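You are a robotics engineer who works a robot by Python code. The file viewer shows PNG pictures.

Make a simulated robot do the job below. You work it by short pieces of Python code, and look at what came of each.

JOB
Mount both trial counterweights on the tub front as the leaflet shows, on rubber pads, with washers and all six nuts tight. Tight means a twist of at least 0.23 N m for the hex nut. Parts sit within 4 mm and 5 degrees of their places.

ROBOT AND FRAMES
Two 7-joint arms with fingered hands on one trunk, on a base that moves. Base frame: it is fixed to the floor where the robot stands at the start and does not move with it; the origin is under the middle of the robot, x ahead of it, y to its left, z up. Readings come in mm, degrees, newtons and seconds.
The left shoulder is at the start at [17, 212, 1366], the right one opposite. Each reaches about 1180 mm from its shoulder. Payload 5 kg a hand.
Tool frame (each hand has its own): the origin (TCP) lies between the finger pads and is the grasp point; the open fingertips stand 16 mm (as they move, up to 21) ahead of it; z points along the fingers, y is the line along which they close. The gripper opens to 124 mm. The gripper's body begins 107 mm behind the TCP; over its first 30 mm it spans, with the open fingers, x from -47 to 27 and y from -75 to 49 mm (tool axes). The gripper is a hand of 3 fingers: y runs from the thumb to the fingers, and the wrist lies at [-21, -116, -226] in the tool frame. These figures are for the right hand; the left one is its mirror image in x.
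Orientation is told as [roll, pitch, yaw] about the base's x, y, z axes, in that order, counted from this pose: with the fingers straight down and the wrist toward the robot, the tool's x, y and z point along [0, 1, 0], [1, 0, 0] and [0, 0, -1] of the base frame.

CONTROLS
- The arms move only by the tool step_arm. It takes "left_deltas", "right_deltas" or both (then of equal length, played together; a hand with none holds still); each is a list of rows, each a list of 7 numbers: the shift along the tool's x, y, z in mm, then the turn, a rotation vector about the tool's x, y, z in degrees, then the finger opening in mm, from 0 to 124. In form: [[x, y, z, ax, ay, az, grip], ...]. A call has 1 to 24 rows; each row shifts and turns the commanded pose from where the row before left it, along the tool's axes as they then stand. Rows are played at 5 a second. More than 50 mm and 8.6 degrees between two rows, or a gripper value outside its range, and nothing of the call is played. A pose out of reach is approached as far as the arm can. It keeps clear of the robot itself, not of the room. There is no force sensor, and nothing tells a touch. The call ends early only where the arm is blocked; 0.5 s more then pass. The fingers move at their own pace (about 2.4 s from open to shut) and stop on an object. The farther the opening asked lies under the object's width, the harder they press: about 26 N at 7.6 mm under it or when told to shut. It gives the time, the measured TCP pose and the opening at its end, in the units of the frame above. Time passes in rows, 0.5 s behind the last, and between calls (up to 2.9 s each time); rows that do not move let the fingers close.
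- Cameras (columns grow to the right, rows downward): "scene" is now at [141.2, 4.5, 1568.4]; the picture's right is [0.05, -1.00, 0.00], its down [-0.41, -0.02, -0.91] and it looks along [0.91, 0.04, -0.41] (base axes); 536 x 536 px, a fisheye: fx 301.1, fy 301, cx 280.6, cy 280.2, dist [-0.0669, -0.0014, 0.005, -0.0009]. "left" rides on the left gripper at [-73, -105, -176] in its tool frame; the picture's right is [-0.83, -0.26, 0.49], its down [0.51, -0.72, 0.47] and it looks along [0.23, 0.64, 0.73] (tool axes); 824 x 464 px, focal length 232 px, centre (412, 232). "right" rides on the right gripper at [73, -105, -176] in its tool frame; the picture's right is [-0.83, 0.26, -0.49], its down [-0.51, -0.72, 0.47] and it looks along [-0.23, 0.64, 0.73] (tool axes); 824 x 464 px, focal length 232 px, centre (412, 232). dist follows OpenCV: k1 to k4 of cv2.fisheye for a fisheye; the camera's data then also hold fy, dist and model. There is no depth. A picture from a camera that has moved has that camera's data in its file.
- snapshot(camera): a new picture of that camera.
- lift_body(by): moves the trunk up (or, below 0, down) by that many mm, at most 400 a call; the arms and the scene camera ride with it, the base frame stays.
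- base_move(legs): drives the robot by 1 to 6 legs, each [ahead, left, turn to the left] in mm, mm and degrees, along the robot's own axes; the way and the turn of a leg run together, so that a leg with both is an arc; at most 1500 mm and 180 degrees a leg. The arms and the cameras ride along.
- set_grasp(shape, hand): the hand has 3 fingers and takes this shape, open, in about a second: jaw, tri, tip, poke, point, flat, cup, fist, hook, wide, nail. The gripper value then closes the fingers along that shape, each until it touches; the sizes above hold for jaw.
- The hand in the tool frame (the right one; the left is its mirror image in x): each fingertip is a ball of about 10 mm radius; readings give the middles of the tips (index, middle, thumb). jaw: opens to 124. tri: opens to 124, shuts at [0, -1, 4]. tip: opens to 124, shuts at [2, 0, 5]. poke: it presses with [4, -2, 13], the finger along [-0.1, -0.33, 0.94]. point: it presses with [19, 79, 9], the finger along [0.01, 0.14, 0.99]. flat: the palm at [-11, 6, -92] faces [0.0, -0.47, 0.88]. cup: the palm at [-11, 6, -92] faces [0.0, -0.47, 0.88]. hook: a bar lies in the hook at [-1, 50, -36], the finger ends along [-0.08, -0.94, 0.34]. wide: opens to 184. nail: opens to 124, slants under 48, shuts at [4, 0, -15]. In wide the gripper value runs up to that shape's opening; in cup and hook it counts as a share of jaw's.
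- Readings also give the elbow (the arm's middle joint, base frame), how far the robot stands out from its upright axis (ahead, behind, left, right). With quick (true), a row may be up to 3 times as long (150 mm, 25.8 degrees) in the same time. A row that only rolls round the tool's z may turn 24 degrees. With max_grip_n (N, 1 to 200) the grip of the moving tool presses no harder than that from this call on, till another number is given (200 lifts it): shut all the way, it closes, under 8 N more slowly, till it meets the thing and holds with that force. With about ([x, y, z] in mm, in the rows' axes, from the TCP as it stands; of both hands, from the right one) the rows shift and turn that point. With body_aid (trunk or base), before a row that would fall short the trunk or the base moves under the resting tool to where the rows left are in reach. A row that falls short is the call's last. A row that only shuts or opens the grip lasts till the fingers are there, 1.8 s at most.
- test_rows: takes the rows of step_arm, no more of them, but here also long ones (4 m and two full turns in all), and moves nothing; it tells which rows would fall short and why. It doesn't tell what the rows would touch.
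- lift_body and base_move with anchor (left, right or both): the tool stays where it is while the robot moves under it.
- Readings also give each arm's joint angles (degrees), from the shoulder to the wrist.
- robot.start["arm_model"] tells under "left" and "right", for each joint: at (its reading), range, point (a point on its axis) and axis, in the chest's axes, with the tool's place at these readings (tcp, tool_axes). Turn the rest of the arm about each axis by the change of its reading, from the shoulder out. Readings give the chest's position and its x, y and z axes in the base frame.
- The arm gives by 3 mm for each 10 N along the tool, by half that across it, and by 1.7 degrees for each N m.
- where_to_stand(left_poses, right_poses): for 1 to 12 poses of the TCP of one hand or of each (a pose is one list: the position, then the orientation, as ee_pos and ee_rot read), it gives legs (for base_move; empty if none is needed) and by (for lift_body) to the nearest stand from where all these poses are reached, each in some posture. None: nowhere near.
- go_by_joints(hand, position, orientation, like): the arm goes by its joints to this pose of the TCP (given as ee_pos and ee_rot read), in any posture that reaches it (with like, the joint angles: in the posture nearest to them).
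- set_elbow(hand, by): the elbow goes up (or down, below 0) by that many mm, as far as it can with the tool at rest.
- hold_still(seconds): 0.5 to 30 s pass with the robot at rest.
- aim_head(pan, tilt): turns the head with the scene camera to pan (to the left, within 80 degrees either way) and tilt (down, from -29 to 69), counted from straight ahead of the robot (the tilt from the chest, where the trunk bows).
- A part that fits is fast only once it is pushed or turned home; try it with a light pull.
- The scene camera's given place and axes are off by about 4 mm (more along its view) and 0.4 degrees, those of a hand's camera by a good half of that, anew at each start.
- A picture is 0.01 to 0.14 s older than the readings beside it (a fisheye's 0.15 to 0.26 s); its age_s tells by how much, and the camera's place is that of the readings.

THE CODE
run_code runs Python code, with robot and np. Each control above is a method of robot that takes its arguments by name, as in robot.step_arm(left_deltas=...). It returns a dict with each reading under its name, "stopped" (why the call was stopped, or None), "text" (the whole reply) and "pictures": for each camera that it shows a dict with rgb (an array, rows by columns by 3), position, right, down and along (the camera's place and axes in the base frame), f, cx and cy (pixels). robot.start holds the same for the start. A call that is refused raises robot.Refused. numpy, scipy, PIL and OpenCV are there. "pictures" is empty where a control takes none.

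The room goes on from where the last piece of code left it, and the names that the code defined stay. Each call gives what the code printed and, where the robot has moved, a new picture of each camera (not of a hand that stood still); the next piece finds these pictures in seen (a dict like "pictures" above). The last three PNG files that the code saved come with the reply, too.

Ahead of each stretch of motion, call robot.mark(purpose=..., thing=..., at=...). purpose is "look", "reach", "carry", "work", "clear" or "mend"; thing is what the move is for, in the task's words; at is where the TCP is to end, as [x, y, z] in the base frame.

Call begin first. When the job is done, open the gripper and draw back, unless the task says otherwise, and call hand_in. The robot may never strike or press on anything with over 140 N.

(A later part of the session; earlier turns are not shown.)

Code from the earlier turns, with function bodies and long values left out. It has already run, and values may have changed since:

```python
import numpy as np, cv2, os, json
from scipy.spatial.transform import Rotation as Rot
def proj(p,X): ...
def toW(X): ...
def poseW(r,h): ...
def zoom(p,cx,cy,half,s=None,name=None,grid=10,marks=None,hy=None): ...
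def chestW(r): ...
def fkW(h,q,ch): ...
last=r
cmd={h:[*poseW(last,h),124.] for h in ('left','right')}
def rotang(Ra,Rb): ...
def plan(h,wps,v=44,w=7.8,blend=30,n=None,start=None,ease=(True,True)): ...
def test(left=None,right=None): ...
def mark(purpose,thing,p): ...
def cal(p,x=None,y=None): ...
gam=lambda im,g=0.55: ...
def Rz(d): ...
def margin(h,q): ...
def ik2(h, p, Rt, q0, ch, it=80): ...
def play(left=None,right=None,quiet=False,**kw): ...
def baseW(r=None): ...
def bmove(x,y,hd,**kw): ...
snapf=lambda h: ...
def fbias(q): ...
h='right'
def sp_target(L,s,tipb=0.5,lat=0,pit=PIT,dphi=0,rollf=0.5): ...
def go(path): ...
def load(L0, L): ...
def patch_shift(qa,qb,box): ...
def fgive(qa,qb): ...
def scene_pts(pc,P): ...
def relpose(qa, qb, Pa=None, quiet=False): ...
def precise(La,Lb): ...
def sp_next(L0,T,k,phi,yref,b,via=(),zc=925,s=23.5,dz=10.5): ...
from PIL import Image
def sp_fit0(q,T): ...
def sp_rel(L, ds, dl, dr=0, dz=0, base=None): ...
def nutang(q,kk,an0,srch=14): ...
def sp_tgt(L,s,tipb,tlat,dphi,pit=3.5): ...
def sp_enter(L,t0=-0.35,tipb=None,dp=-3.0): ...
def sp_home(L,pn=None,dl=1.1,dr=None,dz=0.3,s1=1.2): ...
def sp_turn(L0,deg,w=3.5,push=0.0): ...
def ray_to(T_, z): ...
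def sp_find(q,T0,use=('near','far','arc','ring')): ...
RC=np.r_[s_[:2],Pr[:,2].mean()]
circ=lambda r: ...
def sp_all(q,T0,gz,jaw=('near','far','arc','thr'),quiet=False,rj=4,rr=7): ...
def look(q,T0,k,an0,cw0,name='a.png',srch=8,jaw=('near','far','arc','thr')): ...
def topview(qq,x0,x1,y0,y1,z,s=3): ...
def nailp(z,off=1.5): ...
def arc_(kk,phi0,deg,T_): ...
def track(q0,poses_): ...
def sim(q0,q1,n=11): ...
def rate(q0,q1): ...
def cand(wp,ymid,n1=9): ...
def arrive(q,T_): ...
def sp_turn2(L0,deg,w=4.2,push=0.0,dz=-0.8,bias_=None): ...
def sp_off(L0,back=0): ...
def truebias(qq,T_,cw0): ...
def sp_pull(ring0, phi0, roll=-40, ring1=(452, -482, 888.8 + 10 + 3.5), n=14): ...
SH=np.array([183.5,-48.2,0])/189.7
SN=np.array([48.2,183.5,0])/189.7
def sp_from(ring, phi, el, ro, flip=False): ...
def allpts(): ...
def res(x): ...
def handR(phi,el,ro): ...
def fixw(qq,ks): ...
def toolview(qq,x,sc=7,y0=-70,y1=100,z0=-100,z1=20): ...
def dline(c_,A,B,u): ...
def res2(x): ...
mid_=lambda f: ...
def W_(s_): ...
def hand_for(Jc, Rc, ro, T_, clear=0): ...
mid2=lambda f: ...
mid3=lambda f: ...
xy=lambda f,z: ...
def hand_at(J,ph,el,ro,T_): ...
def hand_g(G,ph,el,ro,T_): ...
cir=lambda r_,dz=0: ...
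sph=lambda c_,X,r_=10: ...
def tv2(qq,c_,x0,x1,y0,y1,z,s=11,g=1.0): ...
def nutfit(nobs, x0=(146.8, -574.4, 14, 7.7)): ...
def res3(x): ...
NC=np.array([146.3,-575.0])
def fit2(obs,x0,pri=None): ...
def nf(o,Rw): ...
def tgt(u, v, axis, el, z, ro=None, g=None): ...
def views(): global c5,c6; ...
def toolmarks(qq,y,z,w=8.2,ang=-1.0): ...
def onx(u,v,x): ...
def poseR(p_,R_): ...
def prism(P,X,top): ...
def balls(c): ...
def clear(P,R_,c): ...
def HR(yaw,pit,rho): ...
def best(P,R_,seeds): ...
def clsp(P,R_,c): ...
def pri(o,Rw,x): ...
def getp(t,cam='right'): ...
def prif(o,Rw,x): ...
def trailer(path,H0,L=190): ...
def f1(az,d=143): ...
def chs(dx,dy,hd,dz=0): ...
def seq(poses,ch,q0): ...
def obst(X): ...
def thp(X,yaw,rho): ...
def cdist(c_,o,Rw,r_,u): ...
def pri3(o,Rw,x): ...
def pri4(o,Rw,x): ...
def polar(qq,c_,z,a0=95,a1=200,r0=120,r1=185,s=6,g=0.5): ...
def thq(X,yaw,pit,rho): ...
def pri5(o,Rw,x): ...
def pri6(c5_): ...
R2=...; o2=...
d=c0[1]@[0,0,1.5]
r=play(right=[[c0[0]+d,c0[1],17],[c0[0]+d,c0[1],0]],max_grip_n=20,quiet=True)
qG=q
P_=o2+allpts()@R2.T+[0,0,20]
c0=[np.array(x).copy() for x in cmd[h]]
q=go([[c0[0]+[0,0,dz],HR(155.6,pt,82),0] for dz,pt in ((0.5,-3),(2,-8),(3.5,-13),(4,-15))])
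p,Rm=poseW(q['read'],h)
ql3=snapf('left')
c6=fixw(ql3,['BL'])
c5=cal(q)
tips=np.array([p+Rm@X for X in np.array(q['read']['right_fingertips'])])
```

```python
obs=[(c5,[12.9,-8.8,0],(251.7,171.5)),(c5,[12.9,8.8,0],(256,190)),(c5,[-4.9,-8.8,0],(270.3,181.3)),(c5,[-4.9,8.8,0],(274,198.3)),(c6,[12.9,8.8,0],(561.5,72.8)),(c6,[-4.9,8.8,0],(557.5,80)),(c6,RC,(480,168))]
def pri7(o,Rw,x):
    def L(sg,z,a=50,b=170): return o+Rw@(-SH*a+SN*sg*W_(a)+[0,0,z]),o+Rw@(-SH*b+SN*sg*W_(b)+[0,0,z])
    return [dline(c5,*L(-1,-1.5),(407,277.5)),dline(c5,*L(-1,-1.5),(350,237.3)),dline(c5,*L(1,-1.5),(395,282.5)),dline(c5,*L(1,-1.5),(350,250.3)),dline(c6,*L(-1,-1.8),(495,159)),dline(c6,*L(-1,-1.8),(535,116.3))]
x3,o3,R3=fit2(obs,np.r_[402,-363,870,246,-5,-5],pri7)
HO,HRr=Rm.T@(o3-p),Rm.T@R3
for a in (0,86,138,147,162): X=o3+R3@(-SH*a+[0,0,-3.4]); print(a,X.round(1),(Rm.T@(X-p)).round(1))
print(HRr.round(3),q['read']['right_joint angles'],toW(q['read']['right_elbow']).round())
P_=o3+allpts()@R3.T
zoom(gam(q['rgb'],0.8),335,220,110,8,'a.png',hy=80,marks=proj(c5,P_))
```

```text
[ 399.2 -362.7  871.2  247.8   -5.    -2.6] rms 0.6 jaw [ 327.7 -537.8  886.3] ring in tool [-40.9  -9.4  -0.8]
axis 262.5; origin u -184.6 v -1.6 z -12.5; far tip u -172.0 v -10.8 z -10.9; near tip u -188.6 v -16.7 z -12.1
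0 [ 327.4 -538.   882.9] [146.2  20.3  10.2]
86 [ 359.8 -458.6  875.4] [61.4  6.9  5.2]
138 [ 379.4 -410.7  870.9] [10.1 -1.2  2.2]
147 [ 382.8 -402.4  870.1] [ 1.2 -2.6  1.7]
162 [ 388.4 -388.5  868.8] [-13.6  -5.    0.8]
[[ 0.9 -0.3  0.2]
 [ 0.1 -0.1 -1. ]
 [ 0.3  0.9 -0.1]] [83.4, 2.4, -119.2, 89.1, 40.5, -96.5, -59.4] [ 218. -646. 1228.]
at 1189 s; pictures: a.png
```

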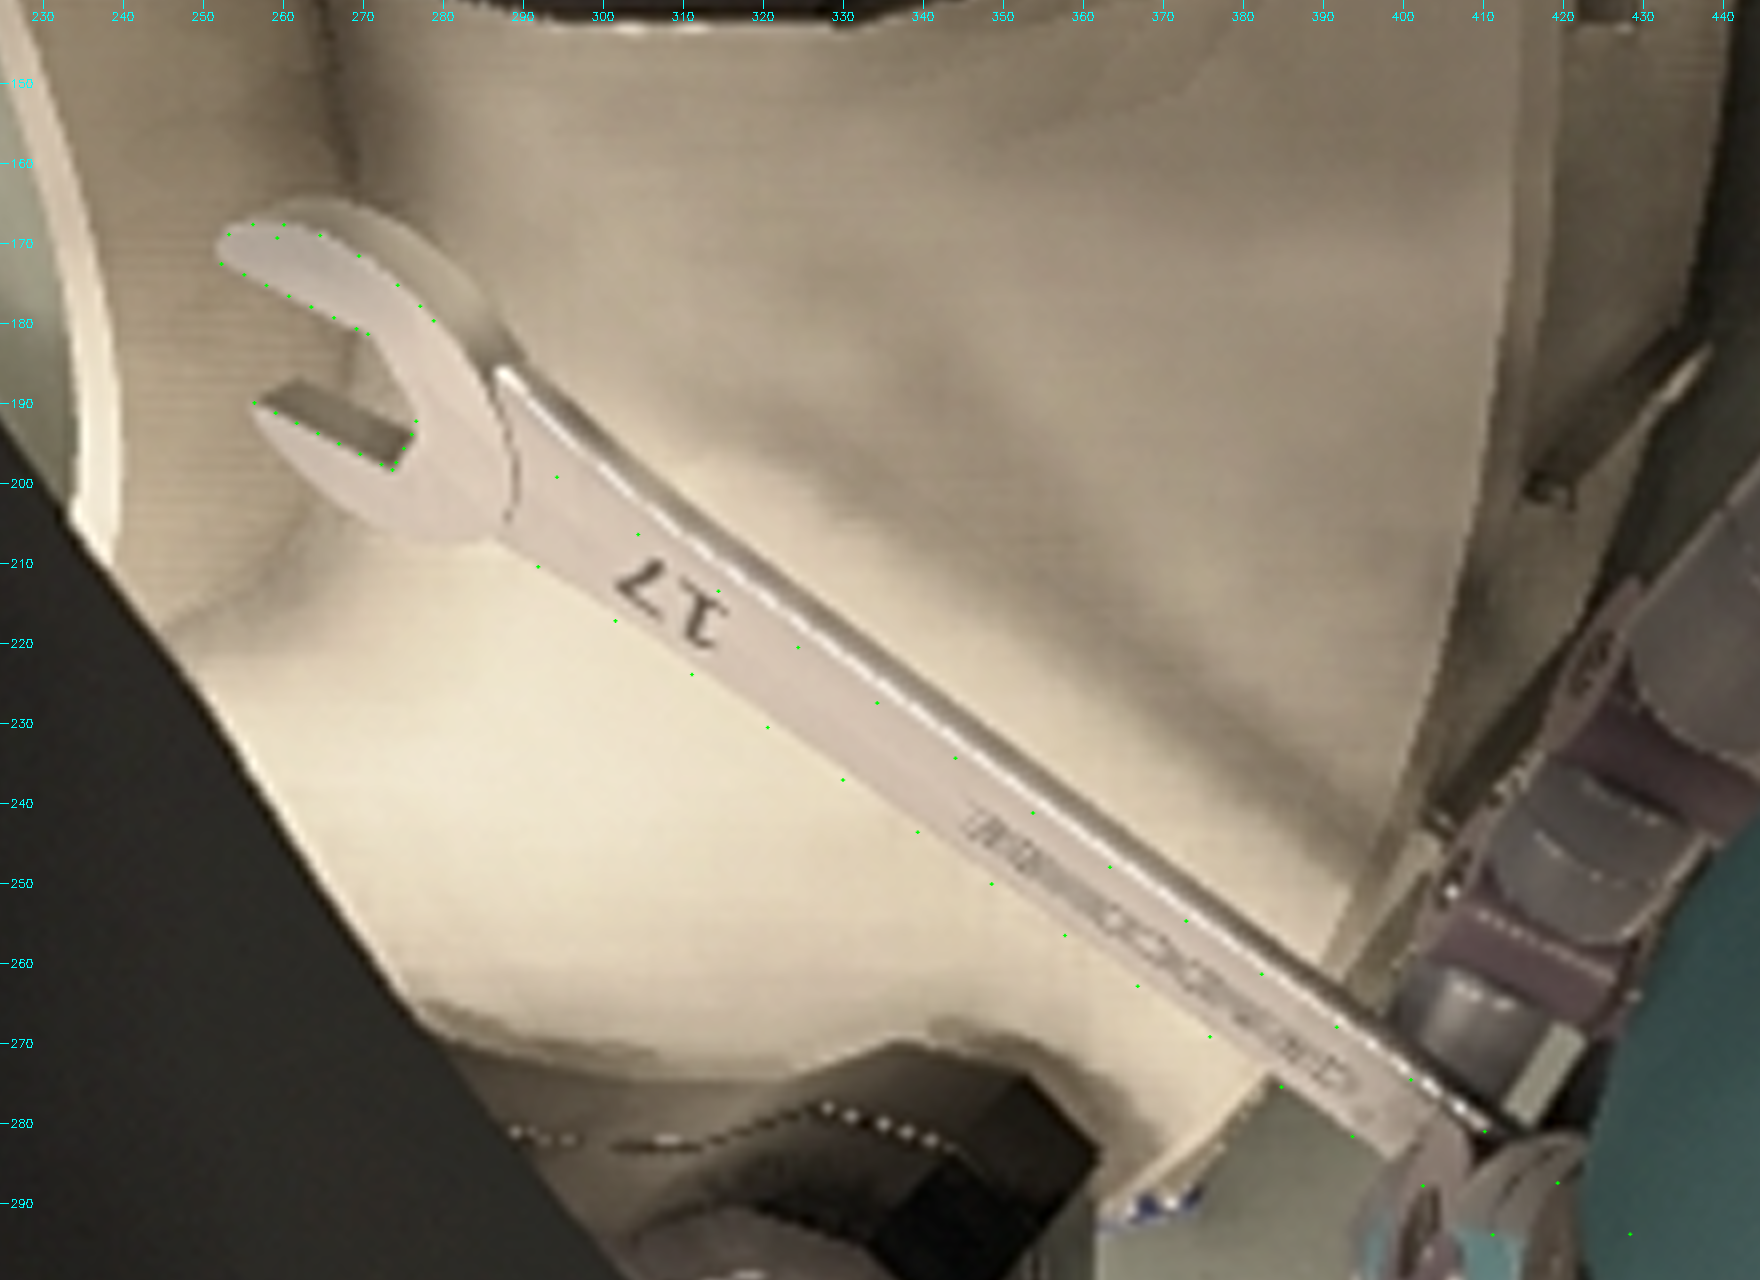

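```python
TE=(HO.copy(),HRr.copy())
def hp(J,axis,el=4,ro=0,T_=None):
    # hand pose that puts the jaw's centre (mid thickness) at J with the jaw axis at 'axis'
    T_=TE if T_ is None else T_; _,Rw_,_=sp_from(np.zeros(3),axis-14.7,el,ro); o_=np.array(J,float)-Rw_@[0,0,-3.45]; Rh_=Rw_@T_[1].T; return o_-Rh_@T_[0],Rh_
ch0=chestW(q['read']); qn=np.array(q['read']['right_joint angles']); bw=baseW(); print(bw)
def camgap(qq,ch):
    pp,RR_,P,Ax=fkW(h,qq,ch); c=pp+RR_@[73,-105,-176]; a,b_=P[3],P[5]; u=np.clip((c-a)@(b_-a)/((b_-a)@(b_-a)),0,1); return np.linalg.norm(c-a-u*(b_-a))
print('now',camgap(qn,ch0), 'at the pinch',camgap(np.array(qG['read']['right_joint angles']),ch0))
JN=np.r_[NC,896.5]
for nm,axs in (('117',(312,262)),('177',(372,320))):
    for a_ in axs:
        P,R_=hp(JN,a_); print(nm,a_,P.round(),np.round(clear(P,R_,4),1))
def seq2(stands,poses):
    qq=qn.copy(); out=[]; worst=0; mm=999; cg=999
    for i in range(1,len(poses)):
        a=poses[i-1]; b_=poses[i]
        for u in np.linspace(0,1,6)[1:]:
            st=np.array(stands[i-1])*(1-u)+np.array(stands[i])*u; ch=chs(st[0]-bw[0],st[1]-bw[1],st[2]-bw[2])
            P=a[0]*(1-u)+b_[0]*u; R_=a[1]@Rot.from_rotvec(Rot.from_matrix(a[1].T@b_[1]).as_rotvec()*u).as_matrix()
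            qq,e=ik2(h,P,R_,qq,ch,it=20); worst=max(worst,e); mm=min(mm,margin(h,qq).min()); cg=min(cg,camgap(qq,ch))
        out.append((qq.round(),round(camgap(qq,ch))))
    return out,worst,mm,cg
for axs,sts in (((312,262),[(-520,-450,0),(-560,-350,0),(-520,-300,-15),(-600,-450,0)]),((372,320),[(-520,-650,0),(-560,-550,0),(-500,-750,15),(-560,-700,10),(-450,-850,25)])):
    for st in sts:
        out,w_,mm,cg=seq2([bw,st,st],[(p,Rm),hp(JN,axs[0]),hp(JN,axs[1])]); print(axs,st,'err',round(w_,1),'margin',round(mm,1),'cam',round(cg),out)
```

```text
[-253.8 -450.8    0.5]
now 48.0393121105207 at the pinch 67.8998072018376
117 312 [  77. -445.  904.] [42.2  0. ]
117 262 [ 202. -438.  904.] [5.2 0. ]
177 372 [  -1. -570.  904.] [19.5  5. ]
177 320 [  59. -455.  904.] [46.9  0. ]
(312, 262) (-520, -450, 0) err 0.0 margin 19.8 cam 45 [(array([  83.,   33., -120.,  120.,    3.,  -65.,  -86.]), 89), (array([ 73.,  13., -98.,  88.,  20., -95., -74.]), 45)]
(312, 262) (-560, -350, 0) err 0.0 margin 23.1 cam 53 [(array([  84.,   45., -120.,  118.,    2.,  -53.,  -90.]), 100), (array([ 74.,  22., -97.,  90.,  19., -88., -77.]), 56)]
(312, 262) (-520, -300, -15) err 0.0 margin 23.2 cam 53 [(array([  86.,   37., -121.,  117.,    3.,  -46.,  -96.]), 104), (array([ 72.,  14., -98.,  91.,  15., -86., -83.]), 61)]
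(312, 262) (-600, -450, 0) err 0.0 margin 23.4 cam 53 [(array([  84.,   32., -117.,  110.,    9.,  -56.,  -90.]), 97), (array([ 75.,   9., -97.,  75.,  22., -87., -79.]), 59)]
(372, 320) (-520, -650, 0) err 0.0 margin 13.0 cam 57 [(array([  97.,   34., -134.,  113.,   -0.,   -7., -115.]), 107), (array([  70.,   18., -104.,  110.,    7.,  -69., -103.]), 90)]
(372, 320) (-560, -550, 0) err 0.0 margin 10.1 cam 59 [(array([ 100.,   43., -137.,  109.,   -6.,    5., -114.]), 107), (array([  74.,   29., -107.,  113.,    7.,  -60., -102.]), 97)]
(372, 320) (-500, -750, 15) err 0.0 margin 17.6 cam 56 [(array([  92.,   40., -129.,  119.,   -1.,  -21., -111.]), 107), (array([  68.,   18., -100.,  108.,    7.,  -78.,  -96.]), 77)]
(372, 320) (-560, -700, 10) err 0.0 margin 15.1 cam 57 [(array([  96.,   39., -132.,  111.,    2.,   -9., -114.]), 107), (array([  71.,   21., -102.,  105.,    9.,  -69.,  -99.]), 88)]
(372, 320) (-450, -850, 25) err 0.0 margin 20.9 cam 54 [(array([  87.,   38., -126.,  122.,   -1.,  -35., -105.]), 107), (array([ 67.,  14., -99., 103.,   8., -86., -91.]), 65)]
at 1189 s; pictures: none, as the robot has not moved
```

```python
b=np.array([1.7,-1.0,1.0]); ST=np.array([-540,-680,5.])
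Pp,Rp=hp(np.r_[NC-30*Rz(372)[:2,0],975],372,1,0); dh=ST[2]-bw[2]
P1=np.r_[bw[:2],0]+Rz(-dh)@(Pp-np.r_[ST[:2],0]); R1=Rz(-dh)@Rp; print(Pp.round(),P1.round())
Ra=hp([0,0,0],272,0,0)[1]; Rb=hp([0,0,0],310,1,0)[1]
path=plan(h,[(np.array([376,-396,955.])-b,Ra,0),(np.array([335,-388,985.])-b,Rb,0),(P1-b,R1,0)],v=30,w=7.0,blend=25)
for x in path: print((x[0]+b).round(),np.round(clear(x[0]+b,x[1],4),1),round(obst(x[0]+b+x[1]@TE[0])-7))
t=test(right=path); assert 'every row' in t['text']
assert min(clear(x[0]+b,x[1],4)[0] for x in path)>4
mark('carry','spanner',P1)
q=go(path); p,Rm=poseW(q['read'],h); c5=cal(q); print(q['read']['right_joint angles'])
zoom(gam(q['rgb'],0.8),335,220,110,8,'a.png',hy=80,marks=proj(c5,p+(TE[0]+allpts()@TE[1].T)@Rm.T))
```

```text
[ -31. -576.  975.] [ 262. -387.  975.]
[ 380. -400.  881.] [4.4 3. ] 41
[ 379. -399.  906.] [20.9  3. ] 54
[ 377. -397.  935.] [47.4  3. ] 74
[ 371. -395.  954.] [64.2  5. ] 91
[ 363. -394.  963.] [60.2  5. ] 99
[ 356. -392.  970.] [55.7  5. ] 104
[ 348. -391.  975.] [52.2  5. ] 101
[ 341. -390.  978.] [49.4  5. ] 98
[ 332. -389.  981.] [47.  5.] 96
[ 324. -388.  982.] [44.9  5. ] 93
[ 316. -388.  982.] [42.7  5. ] 92
[ 307. -388.  981.] [40.3  5. ] 90
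[ 298. -388.  980.] [38. 12.] 88
[ 289. -387.  979.] [34.8 12. ] 88
[ 280. -387.  978.] [32.5 12. ] 90
[ 272. -387.  976.] [30.8 12. ] 95
[ 265. -387.  975.] [29.8 12. ] 101
[ 262. -387.  975.] [29.3 12. ] 104
18 rows: every row is in reach
right fingertips at the last pose, as now bent (base frame): [[1008.0, -220.0, 967.0], [988.0, -232.0, 966.0], [999.0, -225.0, 987.0]]
t 1192.8 yaw 317.8 g 3.4 [[8.4, 8.3, 4.2], [-16.1, 5.9, 4.2], [-0.4, -12.6, 2.9]] bias [ 0.8 -2.4  1.2] dyaw 2.72
[105.2, 38.2, -136.5, 122.9, -3.1, -14.1, -108.7]
at 1193 s; pictures: scene, right, a.png
```

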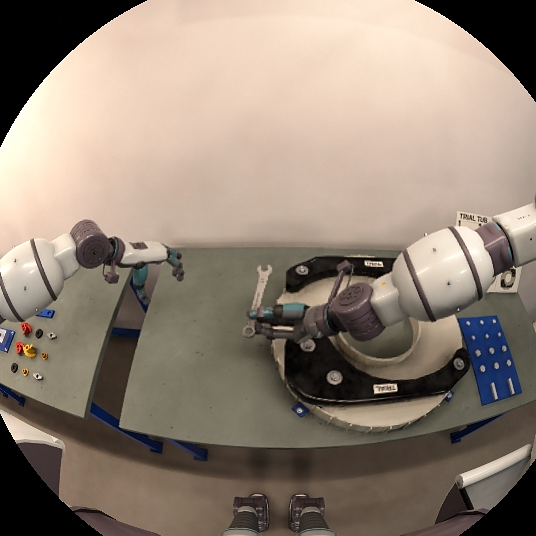

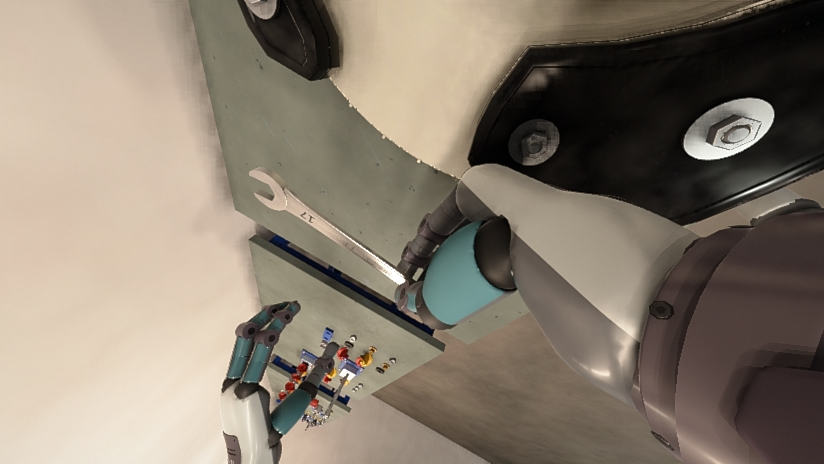

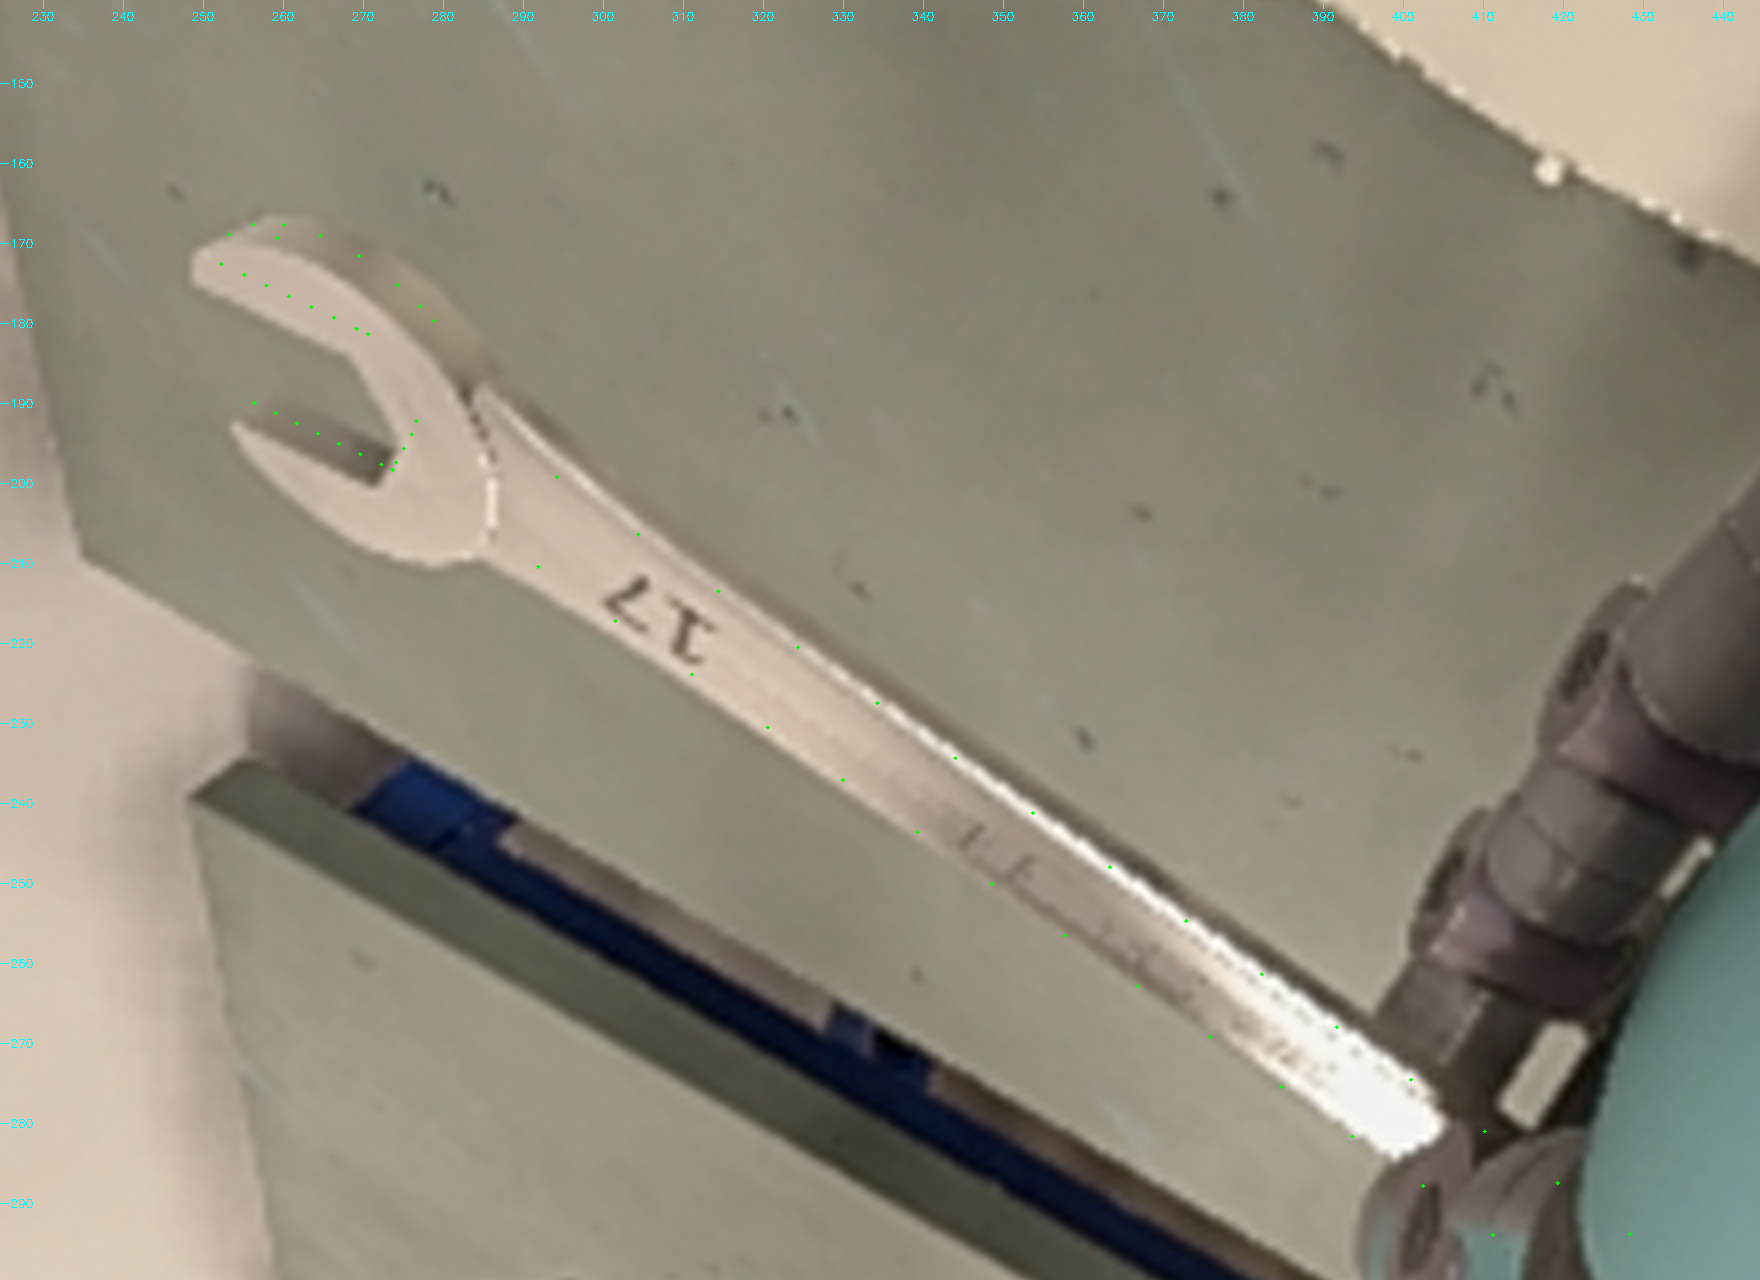

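```python
pb={k_:poseW(last,k_)[0]-cmd[k_][0] for k_ in ('left','right')}; print(pb)
mark('carry','spanner',Pp)
bw0=baseW(); r=bmove(*ST); bw=baseW()
for k_ in cmd:
    M=Rz(bw[2]-bw0[2]); pred=np.r_[bw[:2],0]+M@(cmd[k_][0]-np.r_[bw0[:2],0]); P,R_=poseW(r,k_); print(k_,(P-pred).round(1),round(rotang(R_,M@cmd[k_][1]),2)); cmd[k_][0]=pred; cmd[k_][1]=M@cmd[k_][1]
q=snapf(h); ql3=snapf('left'); p,Rm=poseW(q['read'],h); c5=cal(q); c6=cal(ql3); print(r['t'],r['right_grip_width'],r['right_fingertips'],p.round(1))
P_=p+(TE[0]+allpts()@TE[1].T)@Rm.T
Image.fromarray(cv2.resize(gam(q['rgb'],0.8),None,fx=2,fy=2,interpolation=cv2.INTER_CUBIC)).save('a.png')
Image.fromarray(cv2.resize(gam(ql3['rgb'],0.8),None,fx=2,fy=2,interpolation=cv2.INTER_CUBIC)).save('b.png')
print(proj(c5,np.r_[NC,896]),proj(c6,np.r_[NC,896]),proj(c6,p+Rm@TE[0]))
```

```text
{'left': array([-6.9, -1.6, -0.2]), 'right': array([ 0.9, -1.8,  1.1])}
base [-538.  -675.9    4.6] None
left [-7.9 -4.1  0.1] 0.61
right [-1.2 -5.4  0.6] 0.7
1195.9 4.1 [[8.4, 8.3, 4.2], [-16.1, 5.9, 4.2], [-0.2, -13.7, 2.3]] [ -30.2 -580.2  974.3]
[303.5 147. ] [464.8 139.9] [466.7  88.2]
at 1196 s; pictures: scene, right, left, a.png, b.png
```

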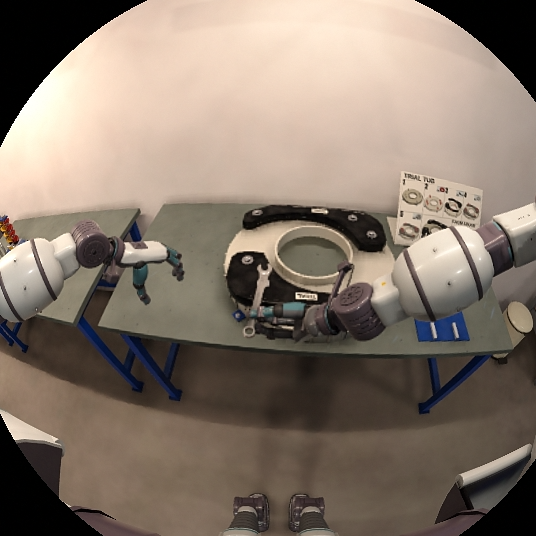

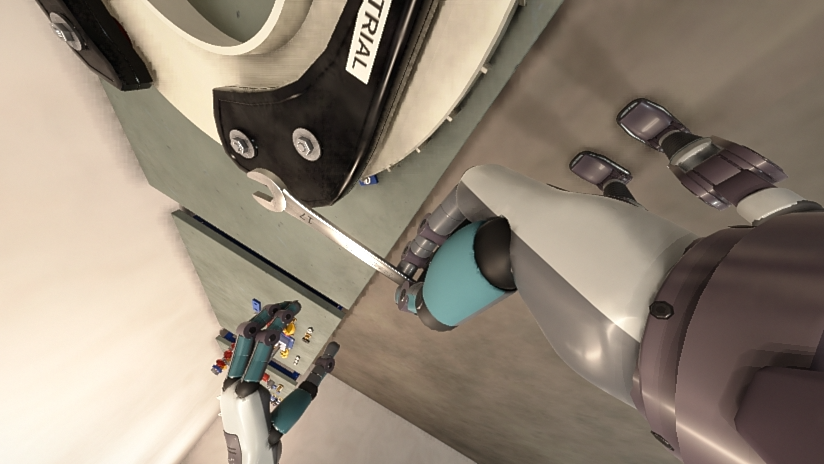

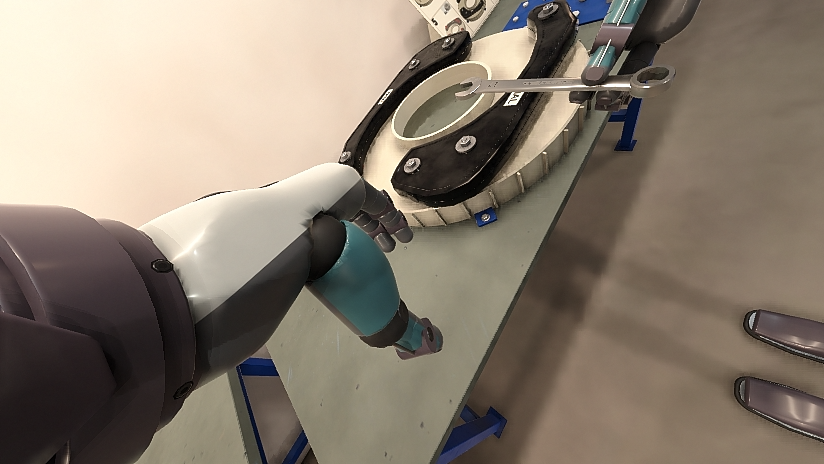

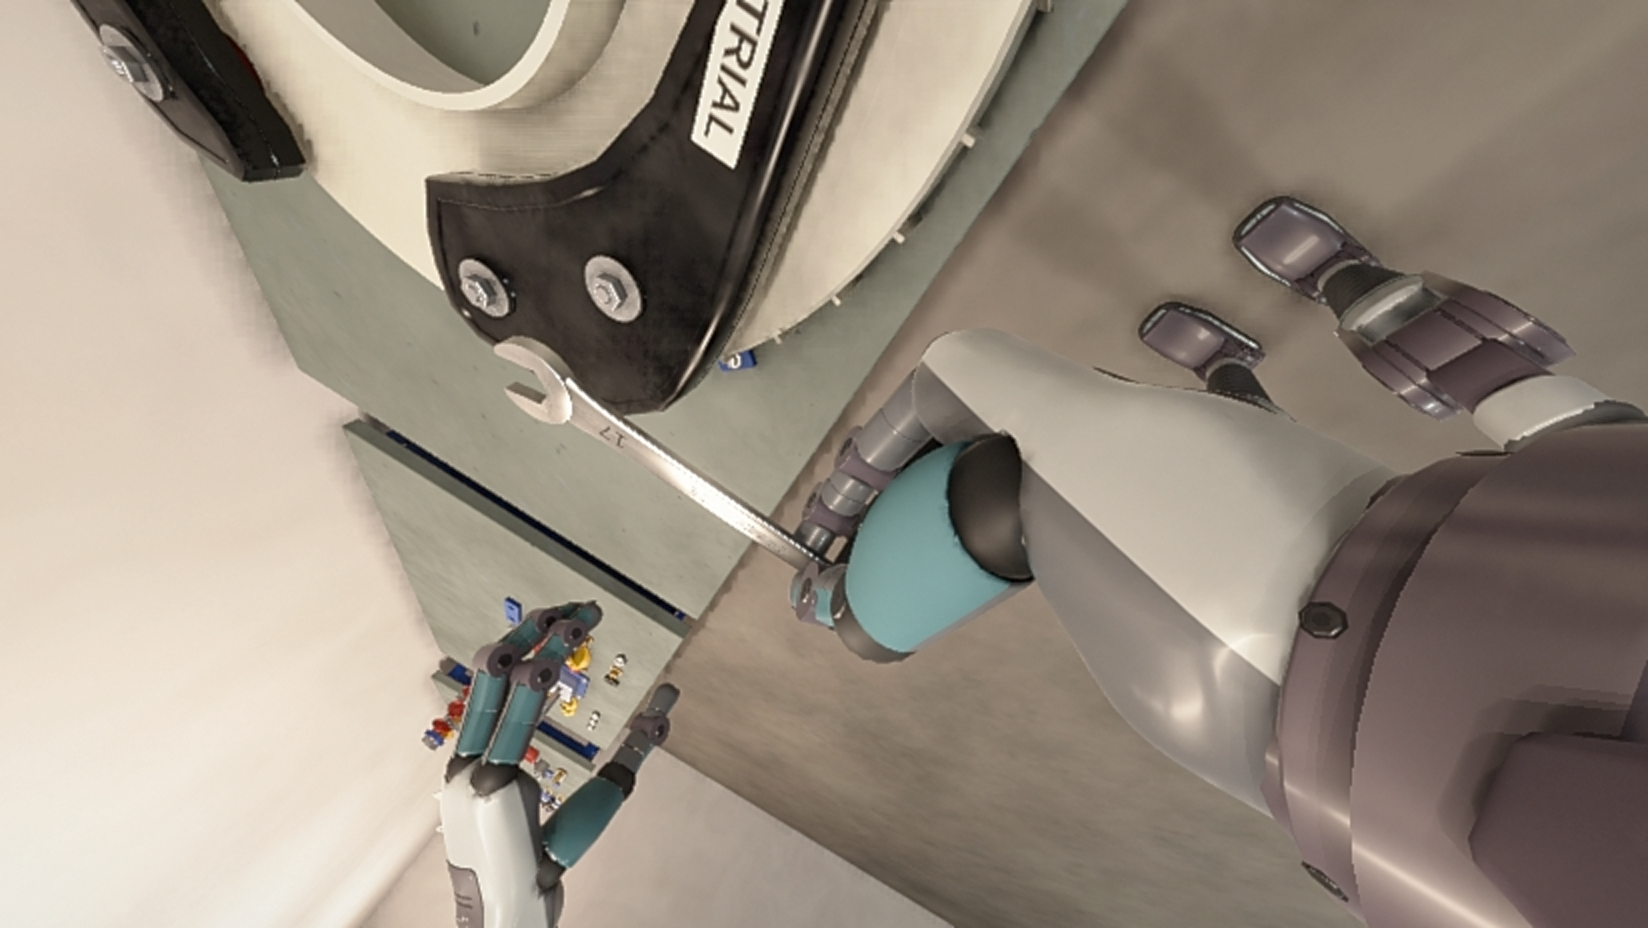

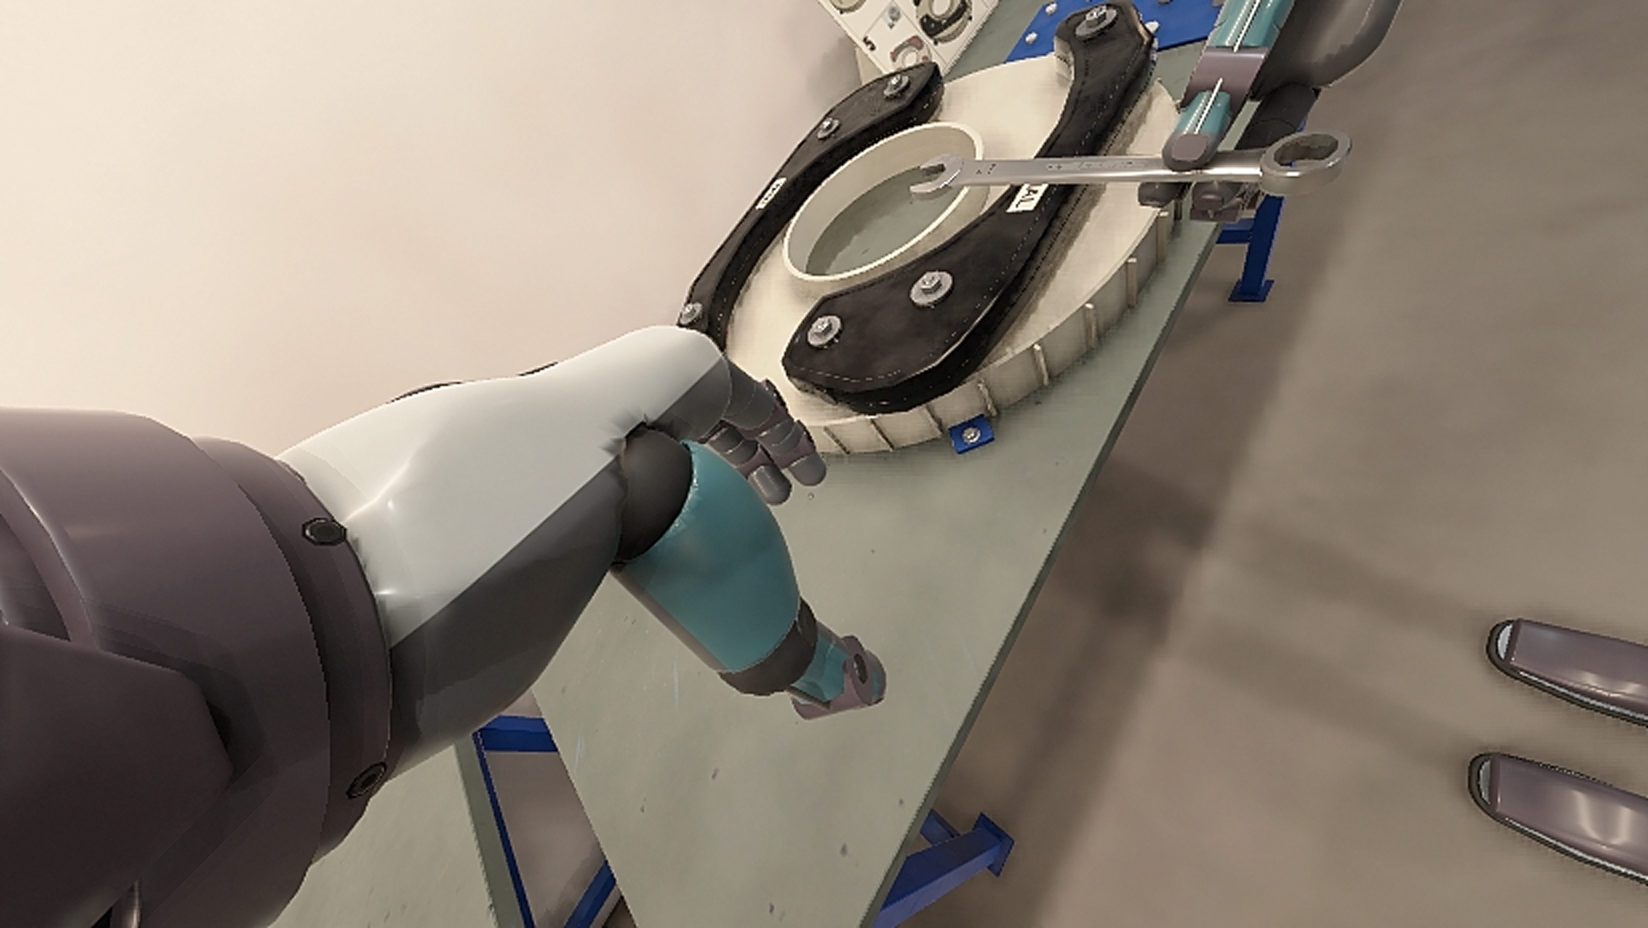

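```python
b=np.array([1.0,-1.5,1.0]); cmd[h][0]=p-b; cmd[h][1]=Rm.copy(); q['cmd']=[np.array(x).copy() for x in cmd[h]]
c5=fixw(q,['FL1','FL2']); c6=fixw(ql3,['FL1','FL2','FR'])
def hexw(an,c=None,zs=(891.9,899.4)):
    c=NC if c is None else c
    return np.array([[c[0]+9.7*np.cos(np.radians(an+60*i)),c[1]+9.7*np.sin(np.radians(an+60*i)),z_] for i in range(6) for z_ in zs])
zoom(gam(q['rgb'],0.9),285,170,45,20,'a.png',hy=42,marks=np.r_[proj(c5,P_),proj(c5,hexw(12))])
zoom(gam(ql3['rgb'],0.9),475,116,30,22,'b.png',hy=42,marks=np.r_[proj(c6,P_),proj(c6,hexw(12))])
zoom(gam(ql3['rgb'],0.9),615,85,70,13,'c.png',hy=30,marks=np.r_[proj(c6,P_)])
```

```text
right FL1 [-0.3 -2.  -0. ]
right FL2 [-1.3 -2.5 -0. ]
[-0.6  0.6  0.7  0.1 -0.  -0. ]
left FL1 [-1.   2.8 -0. ]
left FL2 [-2.2  2.  -0. ]
left FR [-0.7  6.5 -0. ]
[-0.5  0.3  1.1 -0.1 -0.1 -0.1]
at 1196 s; pictures: a.png, b.png, c.png
```

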